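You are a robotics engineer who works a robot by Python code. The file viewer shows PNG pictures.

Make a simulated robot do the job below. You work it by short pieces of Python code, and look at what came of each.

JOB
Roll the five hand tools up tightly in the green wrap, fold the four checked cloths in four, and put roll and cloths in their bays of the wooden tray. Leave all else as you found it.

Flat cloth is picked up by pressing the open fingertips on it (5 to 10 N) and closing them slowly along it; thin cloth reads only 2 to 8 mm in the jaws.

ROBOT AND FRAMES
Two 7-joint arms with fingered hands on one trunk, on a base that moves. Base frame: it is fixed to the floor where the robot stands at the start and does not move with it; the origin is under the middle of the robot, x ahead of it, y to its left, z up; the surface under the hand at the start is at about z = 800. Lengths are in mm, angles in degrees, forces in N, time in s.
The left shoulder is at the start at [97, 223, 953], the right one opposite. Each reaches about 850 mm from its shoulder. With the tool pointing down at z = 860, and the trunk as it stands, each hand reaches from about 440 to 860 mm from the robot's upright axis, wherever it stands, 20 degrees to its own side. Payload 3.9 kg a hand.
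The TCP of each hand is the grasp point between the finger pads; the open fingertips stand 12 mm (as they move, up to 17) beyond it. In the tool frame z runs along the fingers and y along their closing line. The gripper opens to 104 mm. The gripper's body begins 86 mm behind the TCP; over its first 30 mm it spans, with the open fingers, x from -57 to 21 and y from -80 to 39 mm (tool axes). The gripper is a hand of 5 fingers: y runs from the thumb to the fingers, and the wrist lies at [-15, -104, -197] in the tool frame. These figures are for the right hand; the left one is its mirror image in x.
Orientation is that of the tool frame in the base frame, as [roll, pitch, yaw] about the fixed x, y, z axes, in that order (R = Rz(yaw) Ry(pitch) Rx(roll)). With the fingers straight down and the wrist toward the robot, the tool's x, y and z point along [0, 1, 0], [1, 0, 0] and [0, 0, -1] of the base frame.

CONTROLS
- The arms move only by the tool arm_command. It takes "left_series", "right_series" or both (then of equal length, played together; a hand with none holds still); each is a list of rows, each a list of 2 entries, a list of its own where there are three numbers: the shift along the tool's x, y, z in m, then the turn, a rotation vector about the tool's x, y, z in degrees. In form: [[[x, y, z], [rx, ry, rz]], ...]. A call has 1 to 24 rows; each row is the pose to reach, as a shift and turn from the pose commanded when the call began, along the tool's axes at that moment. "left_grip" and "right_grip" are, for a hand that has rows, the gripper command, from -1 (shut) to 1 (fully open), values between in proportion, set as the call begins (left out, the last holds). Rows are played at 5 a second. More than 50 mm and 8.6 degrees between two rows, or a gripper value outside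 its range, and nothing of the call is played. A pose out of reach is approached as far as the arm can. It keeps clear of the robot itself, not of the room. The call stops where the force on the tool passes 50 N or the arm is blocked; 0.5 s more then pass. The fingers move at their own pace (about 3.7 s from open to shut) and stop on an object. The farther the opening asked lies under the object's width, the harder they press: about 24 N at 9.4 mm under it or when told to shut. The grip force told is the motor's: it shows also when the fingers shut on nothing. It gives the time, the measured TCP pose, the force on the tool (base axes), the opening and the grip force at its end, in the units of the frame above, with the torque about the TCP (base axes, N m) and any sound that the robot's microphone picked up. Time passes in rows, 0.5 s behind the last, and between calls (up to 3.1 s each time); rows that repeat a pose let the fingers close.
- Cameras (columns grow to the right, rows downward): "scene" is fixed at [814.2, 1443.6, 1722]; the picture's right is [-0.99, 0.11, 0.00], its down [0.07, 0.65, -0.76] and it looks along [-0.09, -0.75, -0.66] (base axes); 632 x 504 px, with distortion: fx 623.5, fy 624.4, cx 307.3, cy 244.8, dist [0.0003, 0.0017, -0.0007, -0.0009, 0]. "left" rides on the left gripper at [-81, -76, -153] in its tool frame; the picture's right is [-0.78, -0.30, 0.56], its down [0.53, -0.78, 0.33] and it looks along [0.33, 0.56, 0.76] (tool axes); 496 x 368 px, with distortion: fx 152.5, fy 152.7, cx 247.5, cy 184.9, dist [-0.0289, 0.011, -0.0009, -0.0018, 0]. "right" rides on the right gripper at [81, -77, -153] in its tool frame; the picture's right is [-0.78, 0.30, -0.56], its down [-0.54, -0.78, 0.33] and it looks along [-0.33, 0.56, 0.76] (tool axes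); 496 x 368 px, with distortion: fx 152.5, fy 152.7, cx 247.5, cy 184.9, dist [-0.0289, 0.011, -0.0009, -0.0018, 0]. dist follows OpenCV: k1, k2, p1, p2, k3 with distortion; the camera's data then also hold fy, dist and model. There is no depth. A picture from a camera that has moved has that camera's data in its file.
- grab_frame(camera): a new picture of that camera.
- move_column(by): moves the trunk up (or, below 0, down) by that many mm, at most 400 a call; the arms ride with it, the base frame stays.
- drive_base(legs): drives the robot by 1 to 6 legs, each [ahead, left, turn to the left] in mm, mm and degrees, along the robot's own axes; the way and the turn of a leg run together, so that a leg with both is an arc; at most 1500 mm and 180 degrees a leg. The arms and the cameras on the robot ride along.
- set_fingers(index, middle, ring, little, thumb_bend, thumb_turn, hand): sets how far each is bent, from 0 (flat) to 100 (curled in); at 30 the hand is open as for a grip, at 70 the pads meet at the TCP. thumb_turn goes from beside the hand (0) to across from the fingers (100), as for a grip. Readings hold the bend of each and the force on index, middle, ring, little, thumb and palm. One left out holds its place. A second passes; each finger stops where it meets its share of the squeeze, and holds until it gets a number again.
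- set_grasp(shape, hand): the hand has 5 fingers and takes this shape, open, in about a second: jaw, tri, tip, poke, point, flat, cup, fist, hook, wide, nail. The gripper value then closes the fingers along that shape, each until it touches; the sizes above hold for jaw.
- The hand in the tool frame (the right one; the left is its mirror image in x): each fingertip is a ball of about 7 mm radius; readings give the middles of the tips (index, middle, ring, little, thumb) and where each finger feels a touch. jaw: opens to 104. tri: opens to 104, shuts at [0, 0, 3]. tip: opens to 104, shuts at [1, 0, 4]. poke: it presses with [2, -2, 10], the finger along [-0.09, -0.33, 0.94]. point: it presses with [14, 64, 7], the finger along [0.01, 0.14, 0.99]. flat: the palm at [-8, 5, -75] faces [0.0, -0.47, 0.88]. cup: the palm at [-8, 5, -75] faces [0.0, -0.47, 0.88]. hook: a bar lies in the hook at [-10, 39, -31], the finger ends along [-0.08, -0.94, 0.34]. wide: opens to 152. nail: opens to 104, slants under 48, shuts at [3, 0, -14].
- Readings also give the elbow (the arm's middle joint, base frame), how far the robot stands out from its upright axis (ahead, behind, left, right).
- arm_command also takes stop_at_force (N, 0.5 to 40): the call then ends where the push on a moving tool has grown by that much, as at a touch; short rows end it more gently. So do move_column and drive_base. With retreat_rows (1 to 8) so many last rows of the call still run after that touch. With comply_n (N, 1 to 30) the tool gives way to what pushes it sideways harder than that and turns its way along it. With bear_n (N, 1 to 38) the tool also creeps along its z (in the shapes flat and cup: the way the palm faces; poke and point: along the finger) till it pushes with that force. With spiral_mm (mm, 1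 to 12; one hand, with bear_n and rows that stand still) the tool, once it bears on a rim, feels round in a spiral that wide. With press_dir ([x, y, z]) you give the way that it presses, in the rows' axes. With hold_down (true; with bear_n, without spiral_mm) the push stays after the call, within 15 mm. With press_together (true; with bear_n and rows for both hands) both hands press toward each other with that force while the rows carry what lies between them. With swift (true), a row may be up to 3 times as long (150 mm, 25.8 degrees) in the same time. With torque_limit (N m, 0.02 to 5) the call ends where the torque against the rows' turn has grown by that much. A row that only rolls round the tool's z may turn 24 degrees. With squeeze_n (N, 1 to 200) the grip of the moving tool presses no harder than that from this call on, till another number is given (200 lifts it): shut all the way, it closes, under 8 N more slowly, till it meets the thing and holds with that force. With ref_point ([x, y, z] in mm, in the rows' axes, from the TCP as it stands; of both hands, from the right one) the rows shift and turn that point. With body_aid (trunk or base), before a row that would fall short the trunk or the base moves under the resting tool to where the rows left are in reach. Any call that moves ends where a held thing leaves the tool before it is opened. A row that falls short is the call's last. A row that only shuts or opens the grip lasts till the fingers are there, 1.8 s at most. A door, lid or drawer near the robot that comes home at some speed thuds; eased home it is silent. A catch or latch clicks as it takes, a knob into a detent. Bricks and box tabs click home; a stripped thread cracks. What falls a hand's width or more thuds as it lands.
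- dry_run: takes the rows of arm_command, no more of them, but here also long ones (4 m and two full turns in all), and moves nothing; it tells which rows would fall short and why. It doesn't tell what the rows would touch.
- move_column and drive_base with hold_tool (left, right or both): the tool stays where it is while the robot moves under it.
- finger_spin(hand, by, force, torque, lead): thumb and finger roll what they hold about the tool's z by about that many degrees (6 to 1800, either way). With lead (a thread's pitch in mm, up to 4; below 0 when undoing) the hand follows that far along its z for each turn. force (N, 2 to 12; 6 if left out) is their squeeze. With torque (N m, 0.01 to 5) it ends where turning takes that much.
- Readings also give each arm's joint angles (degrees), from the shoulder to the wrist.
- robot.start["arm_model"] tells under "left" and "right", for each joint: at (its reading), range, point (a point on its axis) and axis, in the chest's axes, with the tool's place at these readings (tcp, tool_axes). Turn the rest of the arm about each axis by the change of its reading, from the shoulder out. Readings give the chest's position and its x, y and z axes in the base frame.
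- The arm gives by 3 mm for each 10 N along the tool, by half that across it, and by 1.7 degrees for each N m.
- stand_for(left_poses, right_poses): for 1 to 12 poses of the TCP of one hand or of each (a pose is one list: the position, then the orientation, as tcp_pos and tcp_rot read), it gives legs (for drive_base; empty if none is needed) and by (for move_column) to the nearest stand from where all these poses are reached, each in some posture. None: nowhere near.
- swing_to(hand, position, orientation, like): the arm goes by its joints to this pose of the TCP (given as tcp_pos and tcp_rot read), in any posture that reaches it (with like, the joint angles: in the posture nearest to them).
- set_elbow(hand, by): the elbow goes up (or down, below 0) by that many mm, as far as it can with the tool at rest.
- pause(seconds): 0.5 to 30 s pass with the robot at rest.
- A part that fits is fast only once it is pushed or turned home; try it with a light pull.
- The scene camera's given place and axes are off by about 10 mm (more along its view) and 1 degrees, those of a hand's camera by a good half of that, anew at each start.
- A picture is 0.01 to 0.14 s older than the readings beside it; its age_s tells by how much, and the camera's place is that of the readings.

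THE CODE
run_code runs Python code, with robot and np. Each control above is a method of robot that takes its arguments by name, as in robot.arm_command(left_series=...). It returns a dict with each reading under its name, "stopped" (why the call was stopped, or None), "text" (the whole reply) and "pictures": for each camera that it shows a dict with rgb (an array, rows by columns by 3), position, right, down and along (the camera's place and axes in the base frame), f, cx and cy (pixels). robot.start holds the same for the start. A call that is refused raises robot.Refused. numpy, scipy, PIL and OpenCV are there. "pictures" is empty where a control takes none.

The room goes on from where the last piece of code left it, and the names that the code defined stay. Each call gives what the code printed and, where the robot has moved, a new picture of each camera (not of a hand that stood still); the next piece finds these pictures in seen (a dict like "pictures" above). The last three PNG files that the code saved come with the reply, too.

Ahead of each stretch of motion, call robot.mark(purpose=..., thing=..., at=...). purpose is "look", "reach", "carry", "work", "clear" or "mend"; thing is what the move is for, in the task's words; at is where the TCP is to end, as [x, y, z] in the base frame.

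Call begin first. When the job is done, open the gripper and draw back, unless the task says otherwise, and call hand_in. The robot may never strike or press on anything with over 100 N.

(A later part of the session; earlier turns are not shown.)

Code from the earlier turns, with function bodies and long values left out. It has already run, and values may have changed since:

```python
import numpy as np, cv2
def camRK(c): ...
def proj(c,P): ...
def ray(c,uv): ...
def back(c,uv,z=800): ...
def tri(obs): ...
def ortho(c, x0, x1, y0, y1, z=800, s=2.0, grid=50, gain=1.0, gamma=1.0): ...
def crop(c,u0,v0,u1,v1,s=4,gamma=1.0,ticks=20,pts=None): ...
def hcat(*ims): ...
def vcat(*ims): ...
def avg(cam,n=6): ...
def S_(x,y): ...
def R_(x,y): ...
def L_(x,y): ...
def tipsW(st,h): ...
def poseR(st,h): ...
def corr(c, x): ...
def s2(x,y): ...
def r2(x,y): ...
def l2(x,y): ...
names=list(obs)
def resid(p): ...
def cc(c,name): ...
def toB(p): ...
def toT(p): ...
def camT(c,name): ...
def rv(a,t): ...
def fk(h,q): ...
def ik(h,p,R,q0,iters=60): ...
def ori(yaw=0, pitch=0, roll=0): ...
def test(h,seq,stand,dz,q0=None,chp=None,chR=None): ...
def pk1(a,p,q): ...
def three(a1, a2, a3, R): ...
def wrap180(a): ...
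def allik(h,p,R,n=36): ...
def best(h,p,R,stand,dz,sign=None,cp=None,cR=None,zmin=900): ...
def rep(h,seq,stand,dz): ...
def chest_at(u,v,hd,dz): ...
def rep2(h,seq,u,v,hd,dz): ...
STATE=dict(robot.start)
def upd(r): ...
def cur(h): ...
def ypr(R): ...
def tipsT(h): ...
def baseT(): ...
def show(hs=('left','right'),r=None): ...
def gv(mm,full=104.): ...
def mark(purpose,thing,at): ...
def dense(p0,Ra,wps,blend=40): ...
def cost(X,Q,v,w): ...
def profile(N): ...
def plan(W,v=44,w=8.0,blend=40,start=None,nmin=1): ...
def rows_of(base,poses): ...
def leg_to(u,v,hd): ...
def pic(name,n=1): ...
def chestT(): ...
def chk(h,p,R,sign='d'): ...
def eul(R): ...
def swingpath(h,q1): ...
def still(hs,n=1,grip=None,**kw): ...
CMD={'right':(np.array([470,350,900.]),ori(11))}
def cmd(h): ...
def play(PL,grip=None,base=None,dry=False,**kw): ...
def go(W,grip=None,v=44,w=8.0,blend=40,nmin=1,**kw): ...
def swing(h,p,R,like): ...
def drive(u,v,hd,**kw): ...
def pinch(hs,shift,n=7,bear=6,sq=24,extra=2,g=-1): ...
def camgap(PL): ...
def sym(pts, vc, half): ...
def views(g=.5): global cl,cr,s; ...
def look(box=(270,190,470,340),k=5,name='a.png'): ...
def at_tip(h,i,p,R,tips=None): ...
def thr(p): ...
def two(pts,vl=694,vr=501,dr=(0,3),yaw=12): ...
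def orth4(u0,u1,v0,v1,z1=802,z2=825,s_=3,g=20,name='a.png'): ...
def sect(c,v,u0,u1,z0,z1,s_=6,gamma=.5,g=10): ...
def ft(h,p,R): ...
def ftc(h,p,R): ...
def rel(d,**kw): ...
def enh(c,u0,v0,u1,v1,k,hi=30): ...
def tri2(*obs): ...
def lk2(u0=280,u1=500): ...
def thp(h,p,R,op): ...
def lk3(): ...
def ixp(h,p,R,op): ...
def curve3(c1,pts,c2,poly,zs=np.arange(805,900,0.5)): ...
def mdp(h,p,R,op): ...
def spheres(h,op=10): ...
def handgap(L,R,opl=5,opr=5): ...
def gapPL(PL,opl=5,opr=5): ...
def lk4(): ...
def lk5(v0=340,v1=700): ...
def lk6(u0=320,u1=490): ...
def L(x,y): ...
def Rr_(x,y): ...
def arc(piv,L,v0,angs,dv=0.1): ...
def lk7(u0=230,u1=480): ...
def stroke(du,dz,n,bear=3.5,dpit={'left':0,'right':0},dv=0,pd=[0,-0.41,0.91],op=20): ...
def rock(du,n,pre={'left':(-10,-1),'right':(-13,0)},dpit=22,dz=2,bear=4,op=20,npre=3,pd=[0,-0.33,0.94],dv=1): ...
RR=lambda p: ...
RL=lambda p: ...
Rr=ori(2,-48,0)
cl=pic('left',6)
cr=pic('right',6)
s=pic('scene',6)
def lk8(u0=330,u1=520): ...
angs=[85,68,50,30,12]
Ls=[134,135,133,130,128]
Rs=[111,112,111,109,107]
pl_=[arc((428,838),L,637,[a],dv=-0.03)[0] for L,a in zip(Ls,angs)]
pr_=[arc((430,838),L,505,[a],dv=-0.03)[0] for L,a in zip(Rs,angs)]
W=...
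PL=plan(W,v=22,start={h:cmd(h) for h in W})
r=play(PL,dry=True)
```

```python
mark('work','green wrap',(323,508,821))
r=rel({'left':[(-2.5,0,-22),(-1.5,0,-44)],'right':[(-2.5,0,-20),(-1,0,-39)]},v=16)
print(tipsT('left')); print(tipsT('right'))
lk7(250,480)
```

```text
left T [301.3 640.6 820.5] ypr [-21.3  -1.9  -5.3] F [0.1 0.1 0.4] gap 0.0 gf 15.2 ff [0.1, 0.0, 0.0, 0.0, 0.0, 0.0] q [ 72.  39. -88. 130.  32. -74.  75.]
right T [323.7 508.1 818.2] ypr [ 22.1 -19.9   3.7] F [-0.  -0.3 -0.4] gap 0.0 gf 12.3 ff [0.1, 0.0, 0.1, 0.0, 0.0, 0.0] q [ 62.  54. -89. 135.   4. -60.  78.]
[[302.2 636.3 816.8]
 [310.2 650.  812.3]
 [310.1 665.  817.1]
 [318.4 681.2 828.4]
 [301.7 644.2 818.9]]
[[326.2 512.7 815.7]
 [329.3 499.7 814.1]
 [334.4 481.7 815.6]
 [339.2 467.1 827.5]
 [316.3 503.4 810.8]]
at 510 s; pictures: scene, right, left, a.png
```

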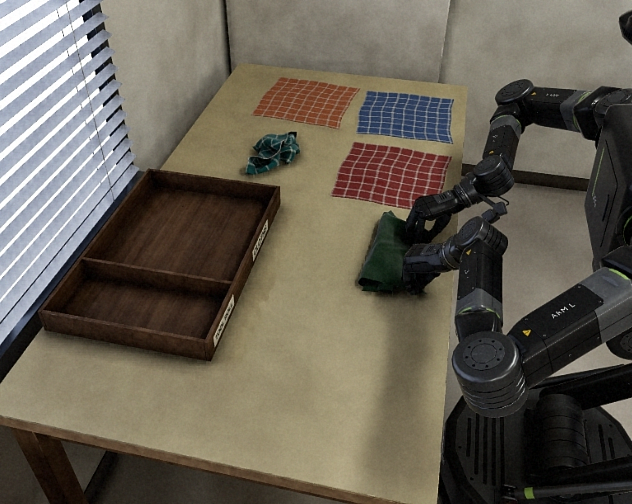

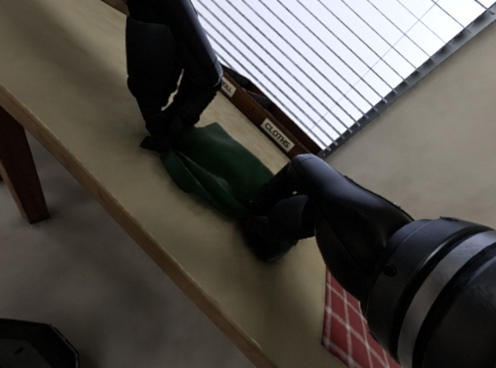

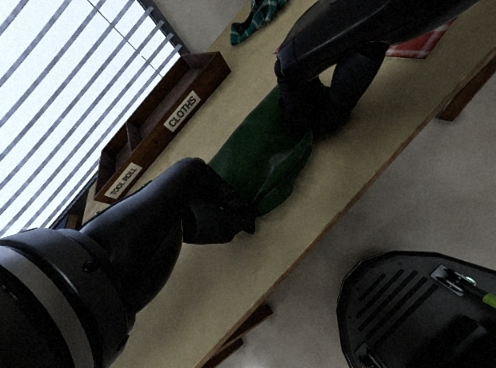

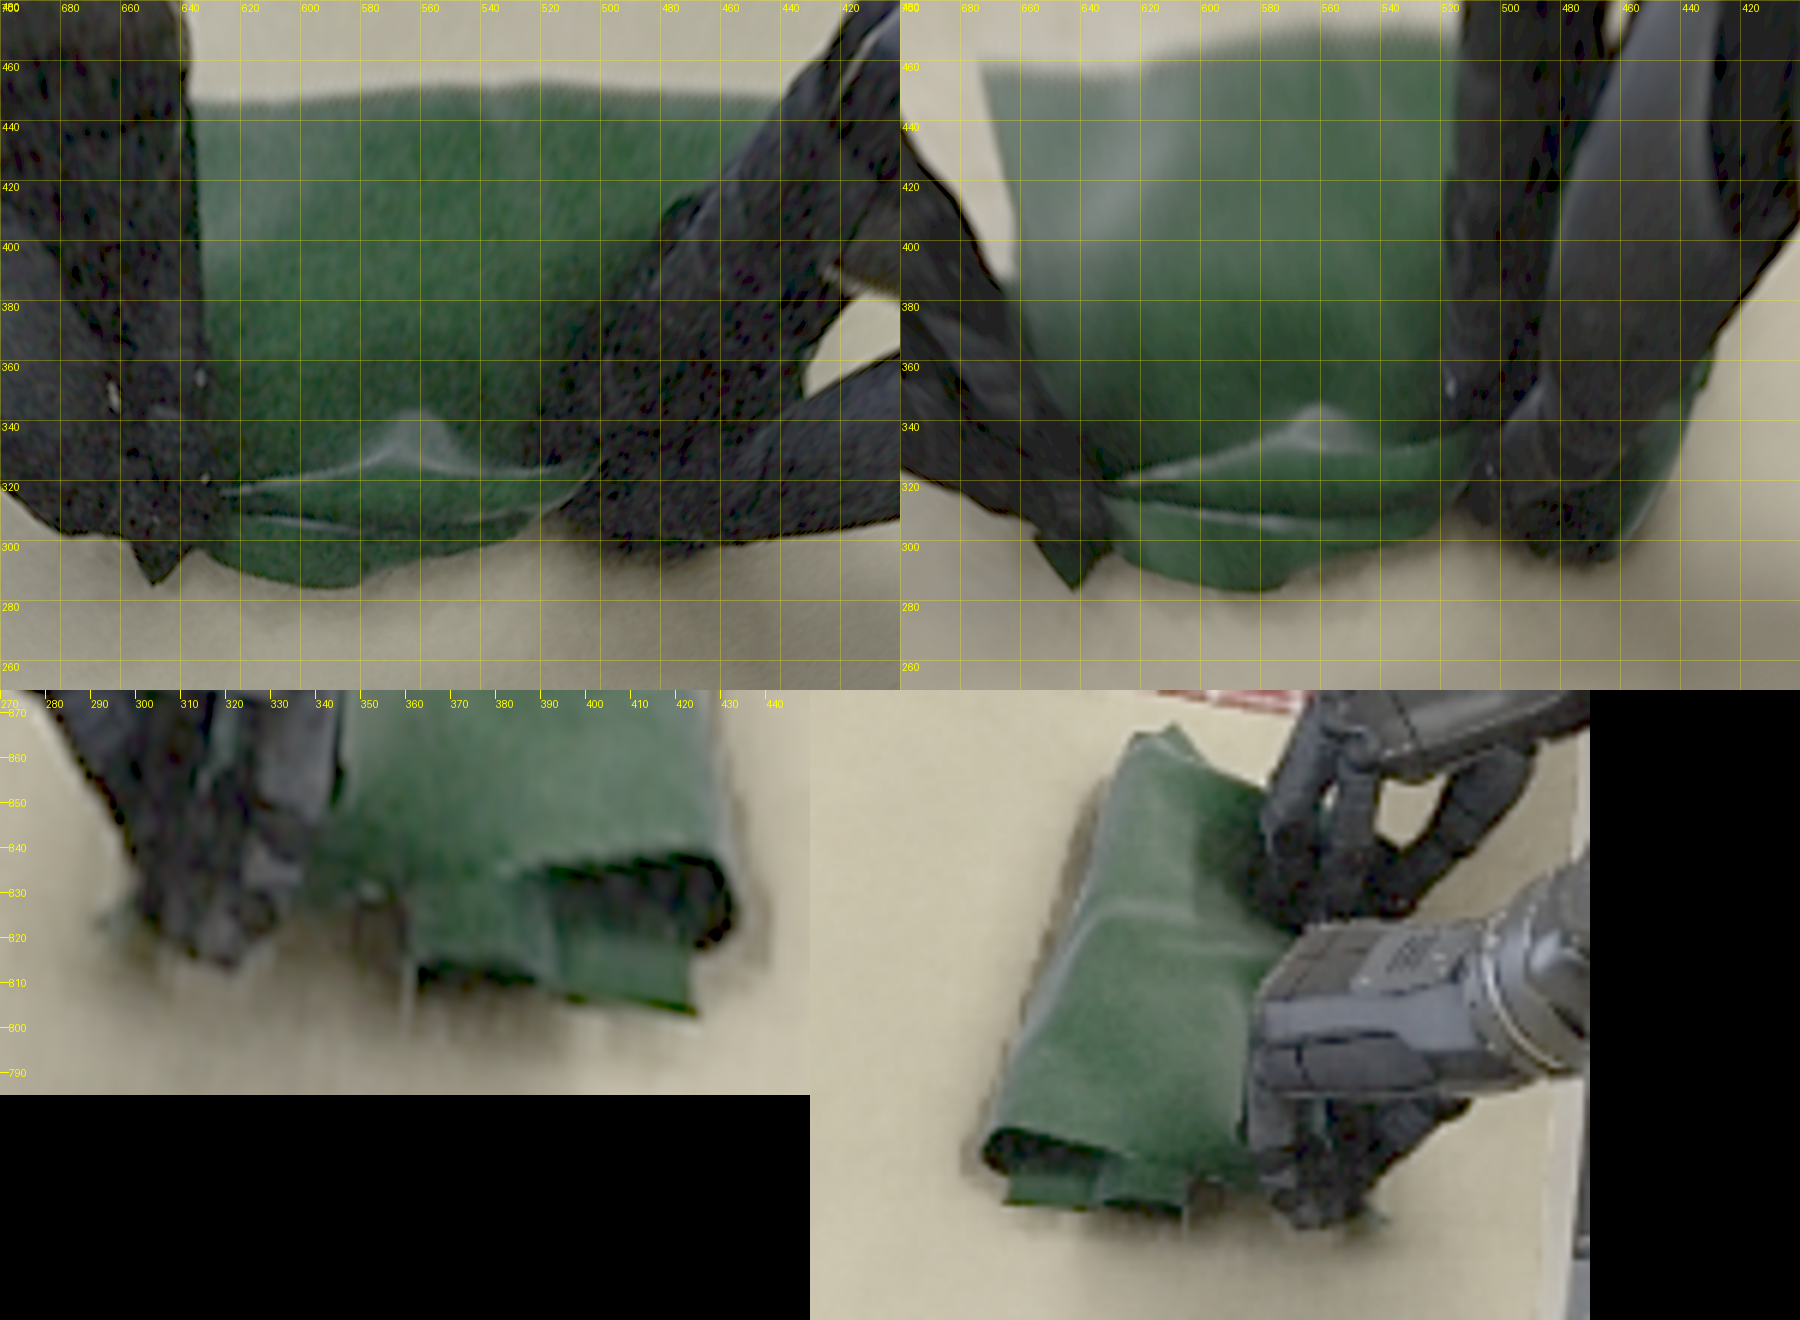

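```python
mark('clear','green wrap',(345,500,885))
p,R=cmd('right')
y=R[:,1].copy(); y[2]=0; y/=np.linalg.norm(y)
PL={'right':[(p-y*min(i+1,5)*2.2+np.array([0,0,1.0*min(i+1,5)]),R) for i in range(5)]}
P2=plan({'right':[(p-y*11+np.array([0,-2,35]),R),(np.array([335,492,885.]),ori(20,-10,0))]},v=24,start={'right':PL['right'][-1]})
PL['right']+=P2['right']
print(len(PL['right']))
r=play(PL,grip={'right':gv(36)})
lk7(250,480)
```

```text
9
right T [333.9 493.  882.1] ypr [19.9 -9.8  0.1] F [-0.7 -0.2 -0.2] gap 34.6 gf 0.1 ff [0.0, 0.1, 0.0, 0.0, 0.0, 0.1] q [ 78.  51. -84. 136.  34. -73.  70.]
at 513 s; pictures: scene, right, a.png
```

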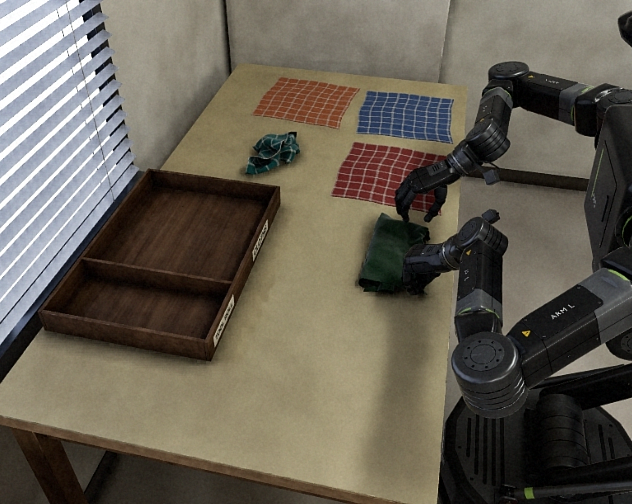

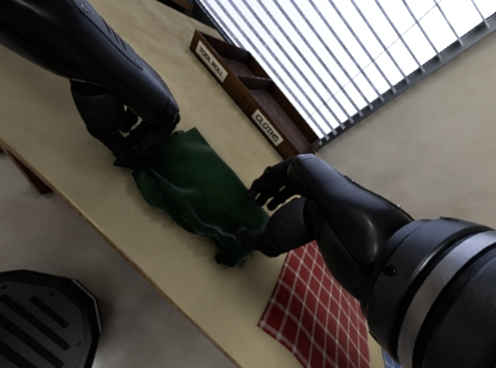

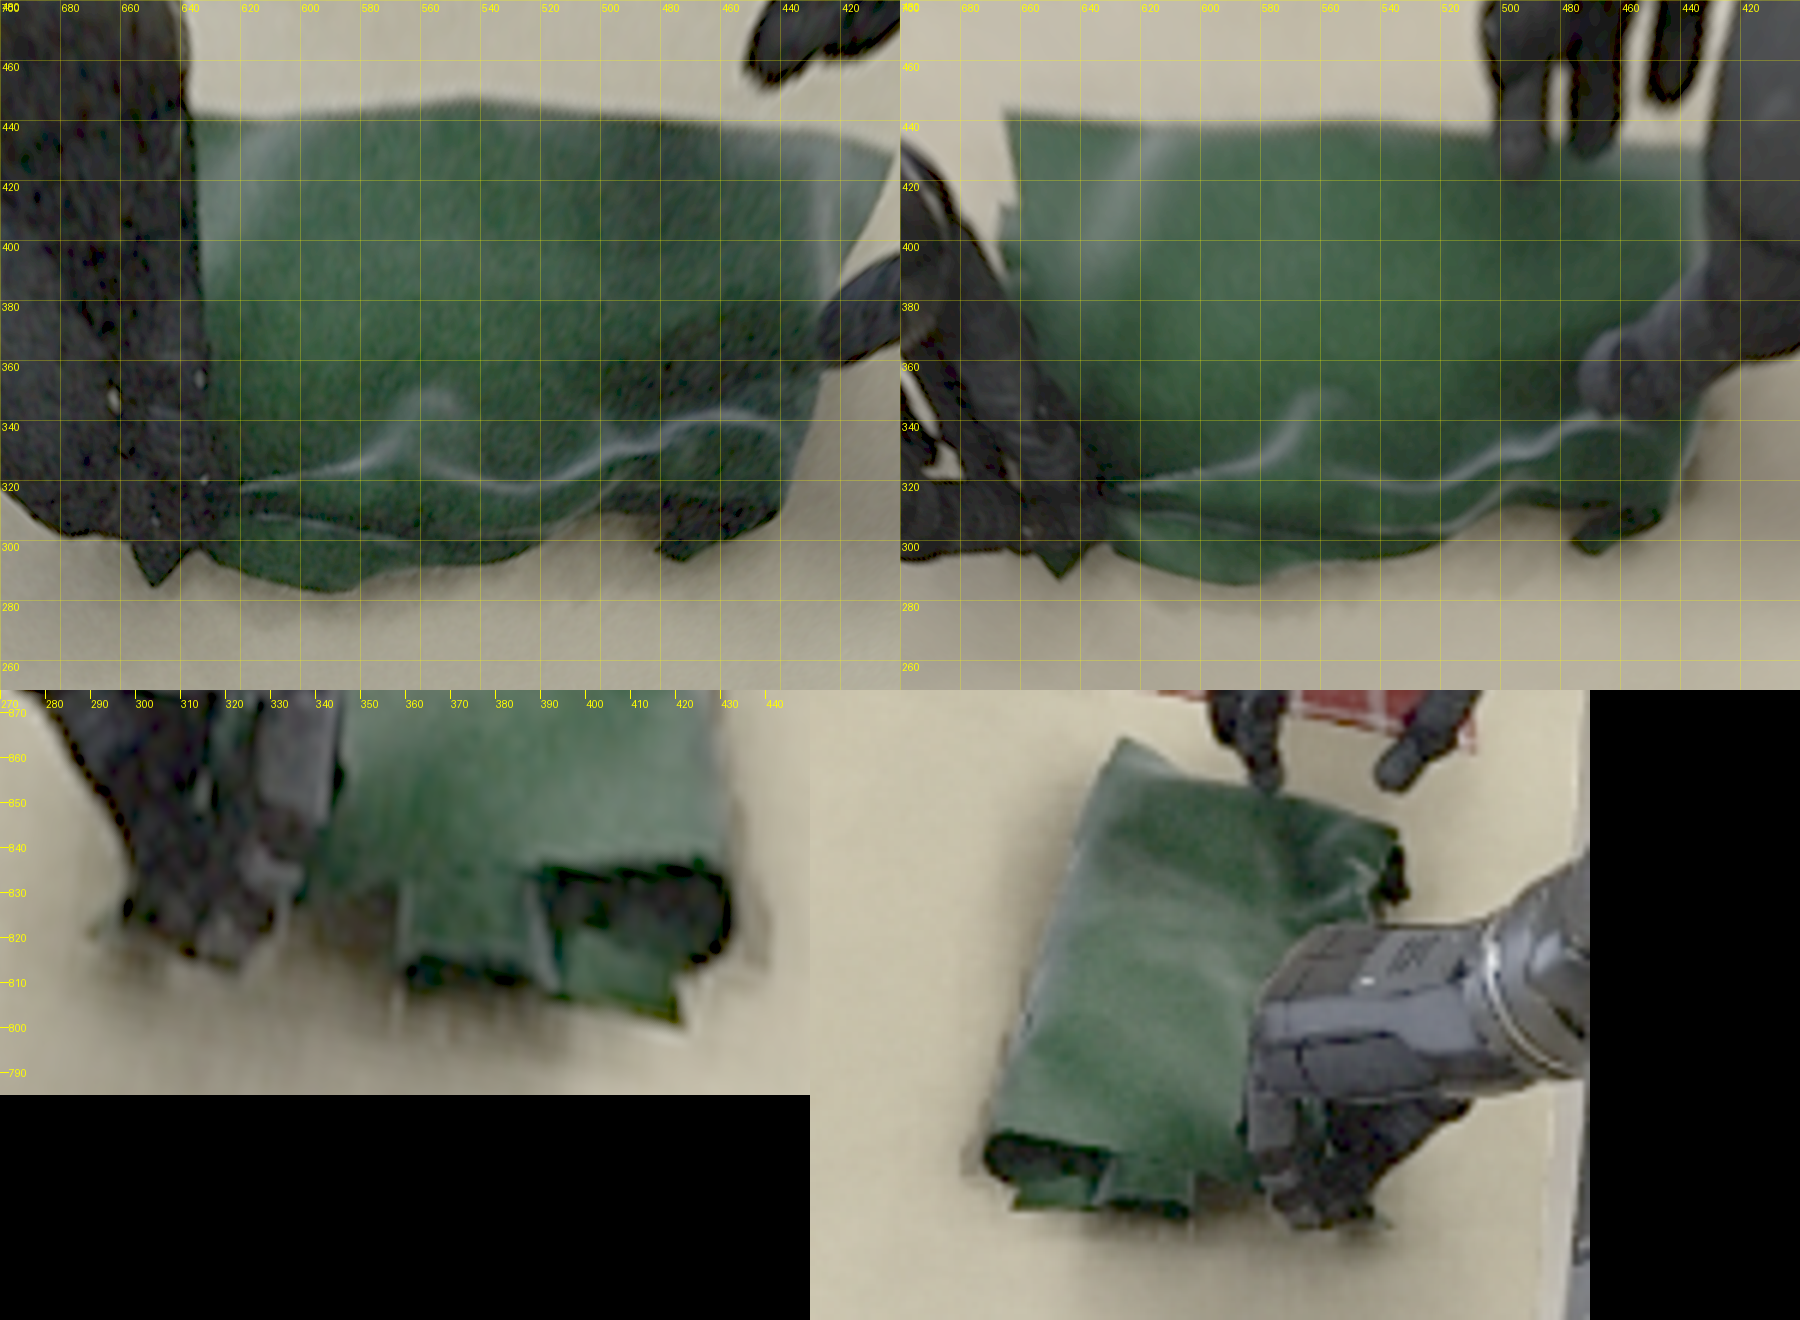

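```python
for yaw,roll in ((14,14),(18,9),(20,8),(22,8),(26,6),(16,10)):
    for vl,vr in ((605,495),(600,500),(595,505)):
        L=(np.array([396,vl,815.]),ori(-yaw,-2,-roll)); Rr=(np.array([396,vr,815.]),ori(yaw,-2,roll))
        print(yaw,roll,vl,vr,round(handgap(L,Rr,90,90),1),round(handgap(L,Rr,45,45),1),end=' | ')
    print()
Rr=ori(20,-2,8)
for t in ([6,53,3],[-11,53,4],[-28,54,0],[-43,51,-19],[0,-54,2]): print(np.array([396,500,815.])+Rr@np.array(t))
ortho(s,300,480,380,700,z=822,s=4,gamma=.45,grid=20).save('a.png')
```

```text
Traceback (most recent call last):
  File "code240", line 4, in <module>
    print(yaw,roll,vl,vr,round(handgap(L,Rr,90,90),1),round(handgap(L,Rr,45,45),1),end=' | ')
                         ~~~~~^^^^^^^^^^^^^^^^^^^^^^^
TypeError: type tuple doesn't define __round__ method
at 513 s; pictures: none, as the robot has not moved
```

```python
for yaw,roll in ((14,14),(18,9),(20,8),(22,8),(26,6),(16,10)):
    for vl,vr in ((605,495),(600,500),(595,505)):
        L=(np.array([396,vl,815.]),ori(-yaw,-2,-roll)); Rr=(np.array([396,vr,815.]),ori(yaw,-2,roll))
        print(yaw,roll,vl,vr,handgap(L,Rr,90,90),end=' | ')
    print()
Rr=ori(20,-2,8)
for t in ([6,53,3],[-11,53,4],[-28,54,0],[-43,51,-19],[0,-54,2]): print(np.array([396,500,815.])+Rr@np.array(t))
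ortho(s,300,480,380,700,z=822,s=4,gamma=.45,grid=20).save('a.png')
```

```text
14 14 605 495 (np.float64(26.2), 34, 34) | 14 14 600 500 (np.float64(16.2), 34, 34) | 14 14 595 505 (np.float64(6.2), 34, 34) | 
18 9 605 495 (np.float64(10.5), 34, 34) | 18 9 600 500 (np.float64(0.5), 34, 34) | 18 9 595 505 (np.float64(-9.5), 34, 34) | 
20 8 605 495 (np.float64(11.8), 34, 34) | 20 8 600 500 (np.float64(1.8), 34, 34) | 20 8 595 505 (np.float64(-8.2), 34, 34) | 
22 8 605 495 (np.float64(18.9), 34, 34) | 22 8 600 500 (np.float64(8.9), 34, 34) | 22 8 595 505 (np.float64(-1.1), 34, 34) | 
26 6 605 495 (np.float64(22.5), 34, 34) | 26 6 600 500 (np.float64(12.5), 34, 34) | 26 6 595 505 (np.float64(2.5), 34, 34) | 
16 10 605 495 (np.float64(9.4), 34, 34) | 16 10 600 500 (np.float64(-0.6), 34, 34) | 16 10 595 505 (np.float64(-10.6), 34, 34) | 
[443.7 524.1 814.7]
[449.5 508.5 811.4]
[456.3 492.4 813. ]
[458.9 474.8 829.6]
[345.3 481.8 811.1]
at 513 s; pictures: a.png
```

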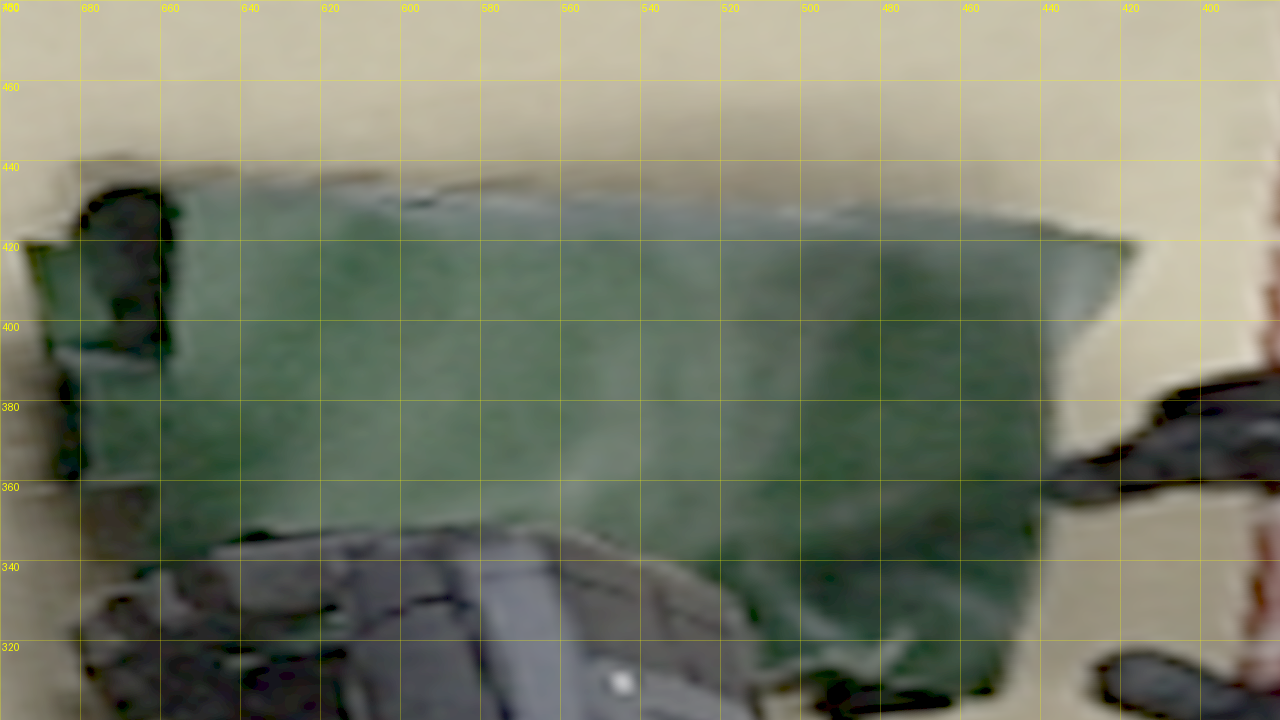

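```python
mark('reach','tool roll',(396,497,875))
p,R=cmd('left')
y=R[:,1].copy(); y[2]=0; y/=np.linalg.norm(y)
RL=ori(-17,-3,-12.5); RR=ori(17,-3,12.5)
L0=[(p-y*(i+1)*2.0+np.array([0,0,.8*(i+1)]),R) for i in range(5)]
R0=[cmd('right')]*5
P2=plan({'left':[(p-y*10+np.array([2,0,45]),R),(np.array([345,625,885.]),ori(-19,-3,-9)),(np.array([399,604,872.]),RL)],
         'right':[(np.array([365,490,888.]),ori(18,-6,7)),(np.array([394,497,872.]),RR)]},v=22,start={'left':L0[-1],'right':cmd('right')})
PL={'left':L0+P2['left'],'right':R0+P2['right']}
print(len(PL['left']),gapPL(PL,60,90))
r=play(PL,dry=True); print(r['text'][:400])
```

```text
Traceback (most recent call last):
  File "code242", line 7, in <module>
    P2=plan({'left':[(p-y*10+np.array([2,0,45]),R),(np.array([345,625,885.]),ori(-19,-3,-9)),(np.array([399,604,872.]),RL)],
                                                                             ~~~^^^^^^^^^^^
  File "code7", line 33, in ori
    return Rot.from_euler('z',yaw,degrees=True).as_matrix()@Rot.from_euler('y',pitch,degrees=True).as_matrix()@Rot.from_euler('x',roll,degrees=True).as_matrix()@R0
           ~~~~~~~~~~~~~~~~~~~~~~~~~~~~~~~~~~~~~~~~~~~~~~~~~~~~~~~~~~~~~~~~~~~~~~~~~~~~~~~~~~~~~~~~~~~~~~~~~~~~~~~~~~~~~~~~~~~~~~~~~~~~~~~~~~~~~~~~~~~~~~~~~~~~~^~~
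ValueError: setting an array element with a sequence. The requested array has an inhomogeneous shape after 3 dimensions. The detected shape was (5, 2, 3) + inhomogeneous part.
at 513 s; pictures: none, as the robot has not moved
```

```python
R0=np.array([[0,1,0],[1,0,0],[0,0,-1.]])
import types
G=globals(); used=set()
for k,f in list(G.items()):
    if isinstance(f,types.FunctionType) and f.__code__.co_filename.startswith('code'):
        def names(c):
            o=set(c.co_names)
            for x in c.co_consts:
                if isinstance(x,types.CodeType): o|=names(x)
            return o
        used|={n for n in names(f.__code__) if n in G and not callable(G[n]) and not isinstance(G[n],types.ModuleType)}
print(sorted(used))
print([k for k,f in G.items() if isinstance(f,types.FunctionType) and f.__code__.co_filename.startswith('code')])
print(np.round(ori(20,-10,0)-cmd('right')[1],3))
p,R=cmd('left')
y=R[:,1].copy(); y[2]=0; y/=np.linalg.norm(y)
RL=ori(-17,-3,-12.5); RR=ori(17,-3,12.5)
La=[(p-y*(i+1)*2.0+np.array([0,0,.8*(i+1)]),R) for i in range(5)]
Ra=[cmd('right')]*5
P2=plan({'left':[(p-y*10+np.array([2,0,45]),R),(np.array([345,625,885.]),ori(-19,-3,-9)),(np.array([399,604,872.]),RL)],
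         'right':[(np.array([365,490,888.]),ori(18,-6,7)),(np.array([394,497,872.]),RR)]},v=22,start={'left':La[-1],'right':cmd('right')})
PL={'left':La+P2['left'],'right':Ra+P2['right']}
print(len(PL['left']),gapPL(PL,60,90))
r=play(PL,dry=True); print(r['text'][:400] if r else r)
```

```text
['A0', 'ARM', 'CAMP', 'CH0', 'CHR', 'CMD', 'CORR', 'LOG', 'R0', 'RT', 'Rr', 'SG', 'STATE', 'T', 'TH', 'TIP24', 'TIP56', 'cams', 'cl', 'cr', 'known', 'obs', 'robot', 's', 'up']
['avg', 'S_', 'R_', 'L_', 'tipsW', 'poseR', 'corr', 's2', 'r2', 'l2', 'names', 'resid', 'cc', 'toB', 'toT', 'camT', 'rv', 'fk', 'ik', 'ori', 'test', 'pk1', 'three', 'wrap180', 'allik', 'best', 'rep', 'chest_at', 'rep2', 'upd', 'cur', 'ypr', 'tipsT', 'baseT', 'show', 'gv', 'mark', 'dense', 'cost', 'profile', 'plan', 'rows_of', 'play', 'go', 'leg_to', 'pic', 'chestT', 'chk', 'eul', 'swingpath', 'still', 'cmd', '_play', 'swing', 'drive', 'pinch', 'camgap', 'sym', 'views', 'look', 'at_tip', 'thr', 'two', 'orth4', 'sect', 'ft', 'ftc', 'rel', 'enh', 'tri2', 'lk2', 'thp', 'lk3', 'ixp', 'curve3', 'mdp', 'spheres', 'handgap', 'gapPL', 'lk4', 'lk5', 'lk6', 'Rr_', 'arc', 'lk7', 'stroke', 'rock', 'lk8']
[[-0. -0.  0.]
 [-0.  0.  0.]
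 [-0.  0.  0.]]
14 (np.float64(26.2), 34, 34)
dry 14 every row is in reach
left fingertips at the last pose, as now bent (base frame): [[566.0, 446.0, 869.0], [576.0, 456.0, 863.0], [581.0, 472.0, 866.0], [593.0, 486.0, 874.0], [567.0, 454.0, 870.0]]
right fingertips at the last pose, as now bent (base frame): [[553.0, 358.0, 868.0], [553.0, 341.0, 865.0], [553.0, 324.0, 865.0], [555.0, 307.0, 874.0], [502.0, 353.0, 865.0]]
every row is in reach
left fingertips at the last pose, as now bent (base frame): [[566.0, 446.0, 869.0], [576.0, 456.0, 863.0], [581.0, 472.0, 866.0], [593.0, 486.0, 874.0], [567.0, 454.0, 870.0]]
right fingertips at the last pose, as now bent (base frame): [[553.0, 358.0, 868.0], [553.0, 341.0, 865.0], [553.0, 324.0, 865.0], [555.0, 307.0, 874.0], [502.0, 353.0, 865.0]]
at 513 s; pictures: scene
```

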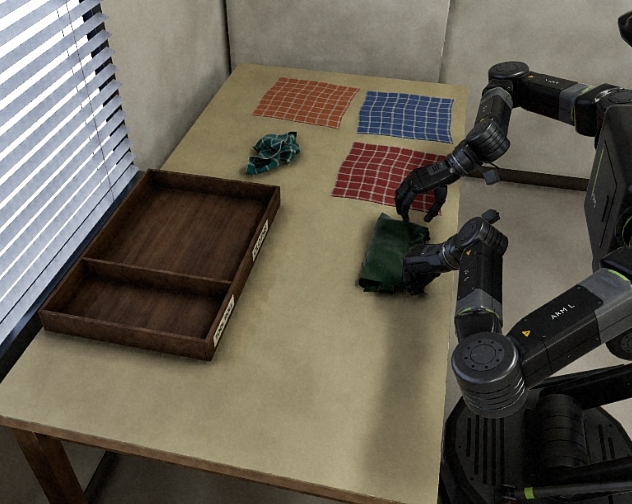

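```python
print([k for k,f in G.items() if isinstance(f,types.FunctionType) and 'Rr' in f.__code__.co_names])
r=play(PL,grip={'left':gv(92),'right':gv(92)})
print(tipsT('left')); print(tipsT('right'))
lk7(250,480)
```

```text
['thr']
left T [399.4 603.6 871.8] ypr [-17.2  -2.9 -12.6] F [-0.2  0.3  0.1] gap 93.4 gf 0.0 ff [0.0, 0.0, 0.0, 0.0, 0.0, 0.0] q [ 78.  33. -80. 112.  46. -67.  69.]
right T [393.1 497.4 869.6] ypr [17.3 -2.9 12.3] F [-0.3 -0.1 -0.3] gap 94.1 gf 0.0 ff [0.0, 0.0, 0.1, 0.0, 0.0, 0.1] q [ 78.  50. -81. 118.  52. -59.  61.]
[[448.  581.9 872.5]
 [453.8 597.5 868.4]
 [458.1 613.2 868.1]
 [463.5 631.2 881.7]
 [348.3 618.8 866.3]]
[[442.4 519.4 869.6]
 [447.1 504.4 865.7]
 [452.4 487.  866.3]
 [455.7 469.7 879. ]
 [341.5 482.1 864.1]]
at 516 s; pictures: scene, right, left, a.png
```

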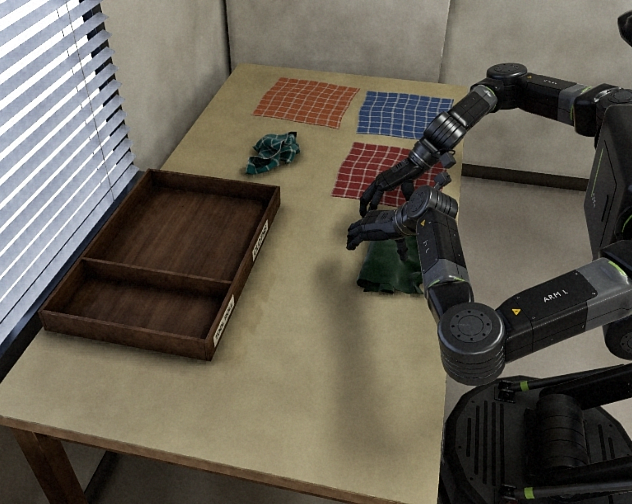

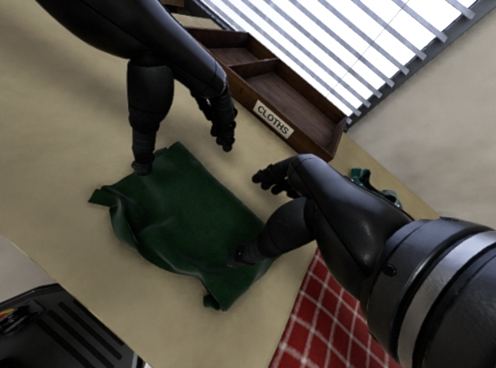

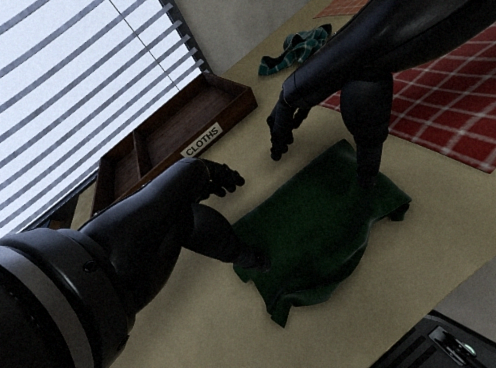

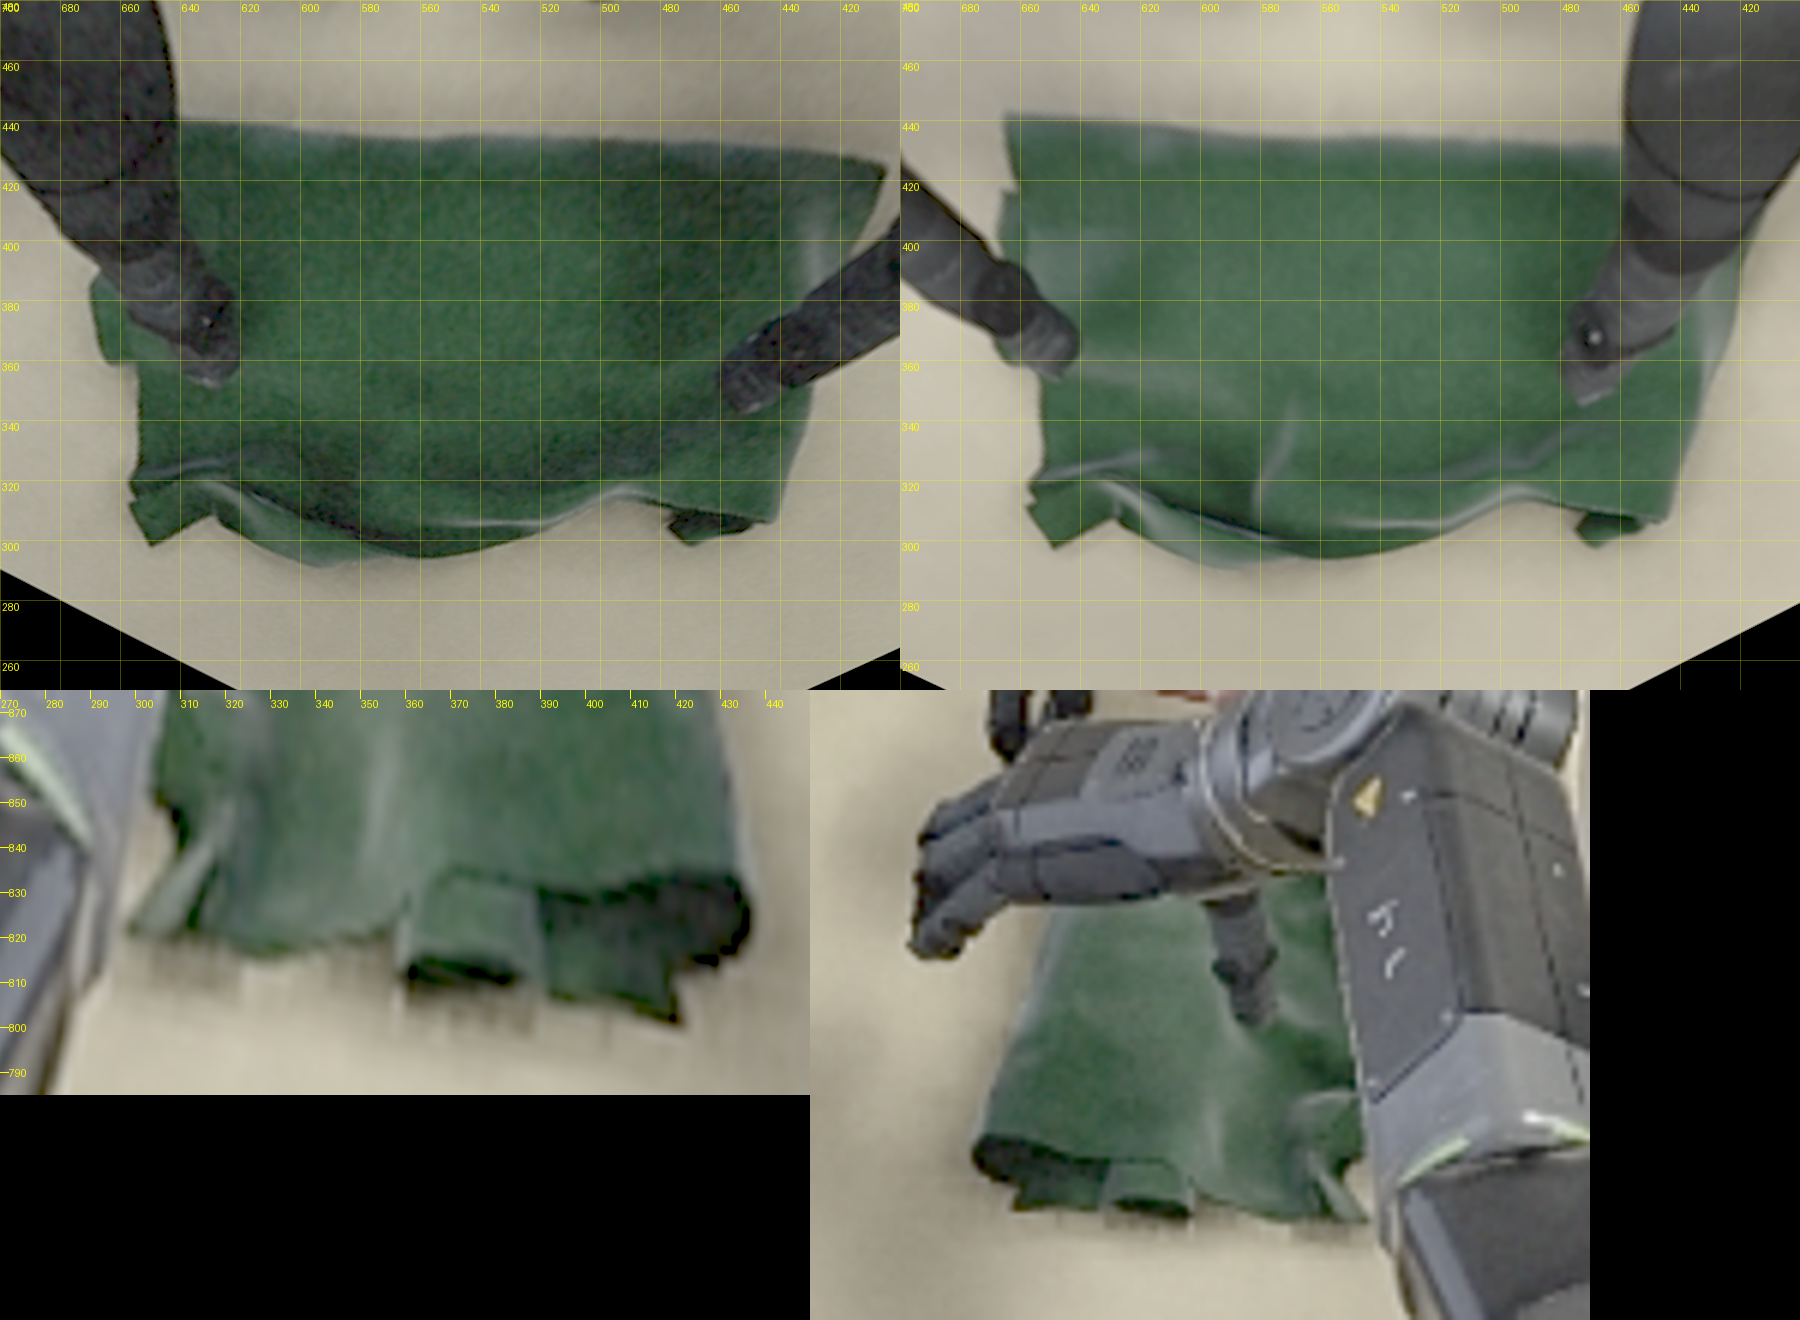

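```python
mark('reach','tool roll',(394,497,818))
r=rel({'left':(0,0,-55),'right':(0,0,-53)},v=14,stop_at_force=6)
print(r['stopped'])
print(tipsT('left')); print(tipsT('right'))
lk7(250,480)
```

```text
left T [398.3 603.2 816.9] ypr [-17.3  -3.  -12.6] F [0.1 0.3 0.3] gap 93.4 gf 0.0 ff [0.0, 0.1, 0.0, 0.0, 0.0, 0.1] q [ 71.  32. -83. 110.  38. -62.  70.]
right T [393.2 496.7 816.1] ypr [17.2 -2.9 12.3] F [-0.1 -0.3 -0.1] gap 94.1 gf 0.2 ff [0.0, 0.0, 0.0, 0.1, 0.0, 0.1] q [ 72.  49. -84. 116.  44. -53.  63.]
None
[[446.9 581.5 817.7]
 [452.7 597.  813.6]
 [456.9 612.7 813.2]
 [462.3 630.7 826.9]
 [347.2 618.5 811.3]]
[[442.6 518.6 816.1]
 [447.2 503.6 812.2]
 [452.5 486.2 812.8]
 [455.7 468.9 825.5]
 [341.6 481.5 810.6]]
at 519 s; pictures: scene, right, left, a.png
```

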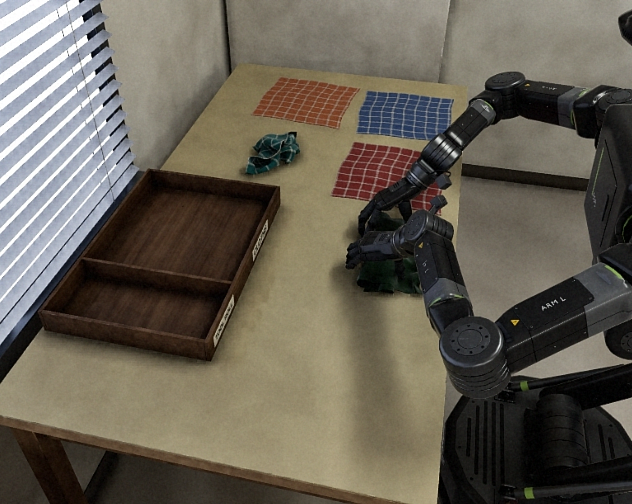

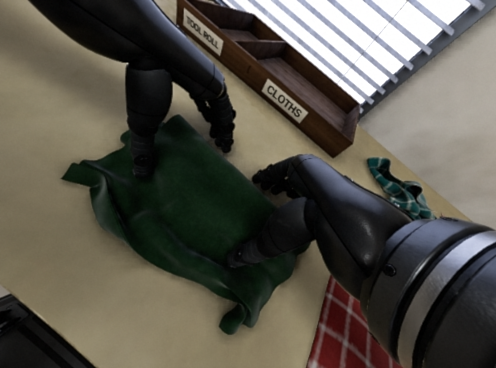

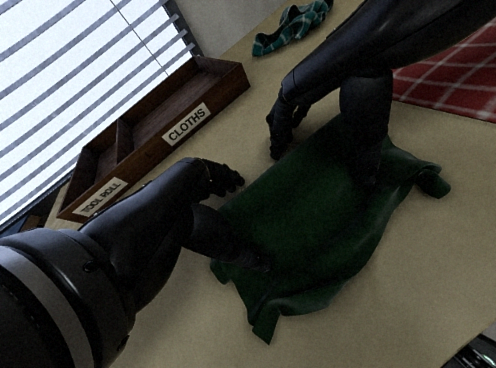

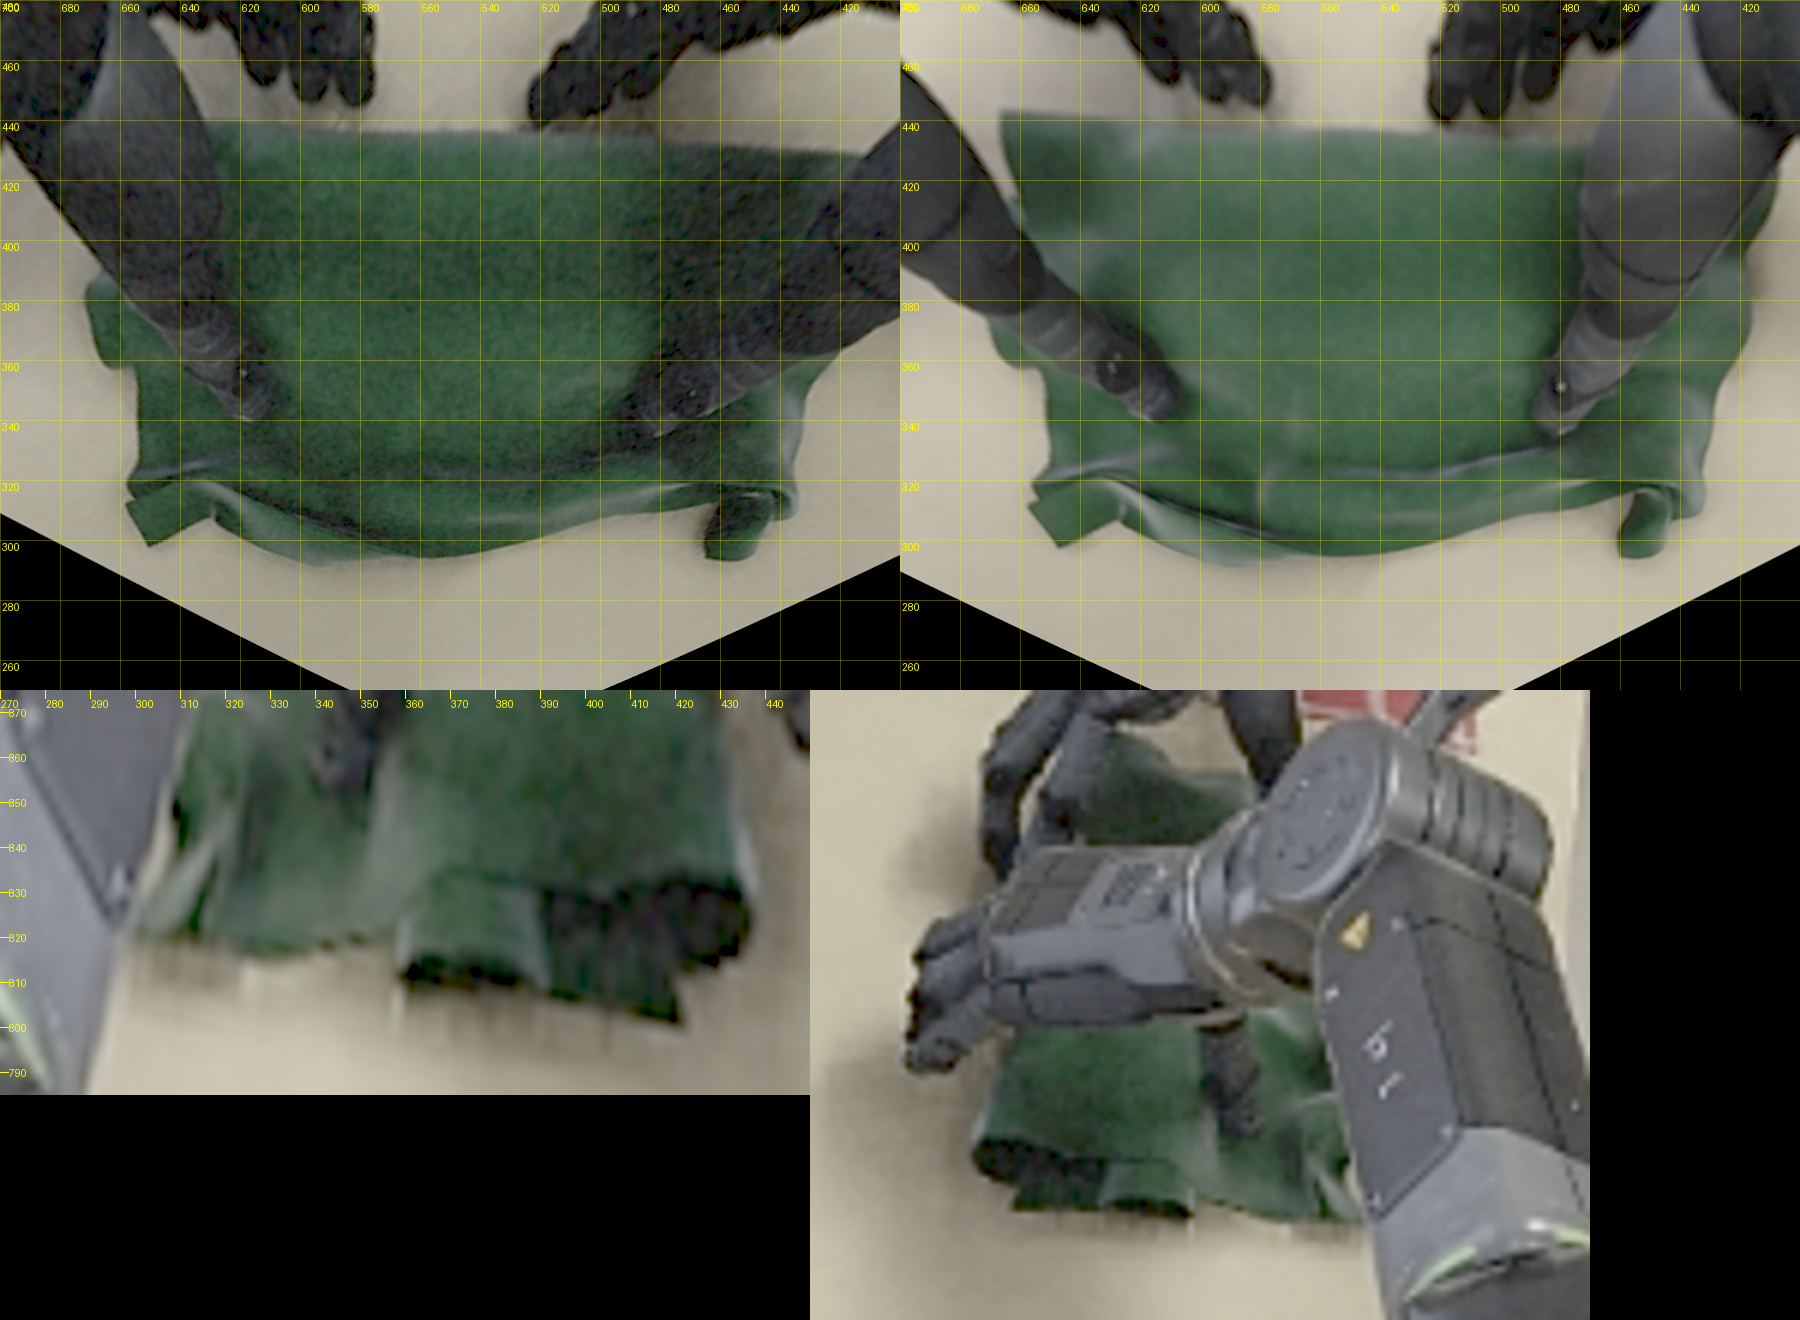

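```python
mark('work','tool roll',(394,497,818))
keep=dict(CMD)
r=still(['left','right'],9,{'left':gv(40),'right':gv(40)},squeeze_n=8)
print(tipsT('left')); print(tipsT('right'))
lk7(280,480)
```

```text
left T [398.8 603.7 817.1] ypr [-17.3  -3.1 -12.6] F [-0.8  0.6  1.1] gap 46.9 gf 7.7 ff [0.3, 0.0, 0.0, 0.1, 0.1, 0.0] q [ 71.  32. -83. 110.  38. -62.  70.]
right T [393.2 497.  817.1] ypr [16.9 -2.8 12.3] F [ 0.7 -0.5 -0.2] gap 49.0 gf 7.8 ff [0.1, 0.4, 0.0, 0.0, 0.0, 0.0] q [ 72.  49. -84. 116.  44. -54.  63.]
[[423.6 588.7 815.4]
 [426.7 605.1 811.9]
 [429.8 623.2 811.3]
 [432.5 639.  821.9]
 [362.  614.6 812. ]]
[[424.7 513.8 816.6]
 [423.3 496.8 811.6]
 [423.8 478.3 813.2]
 [430.2 462.4 821.6]
 [359.  489.  812.2]]
at 523 s; pictures: scene, right, left, a.png
```

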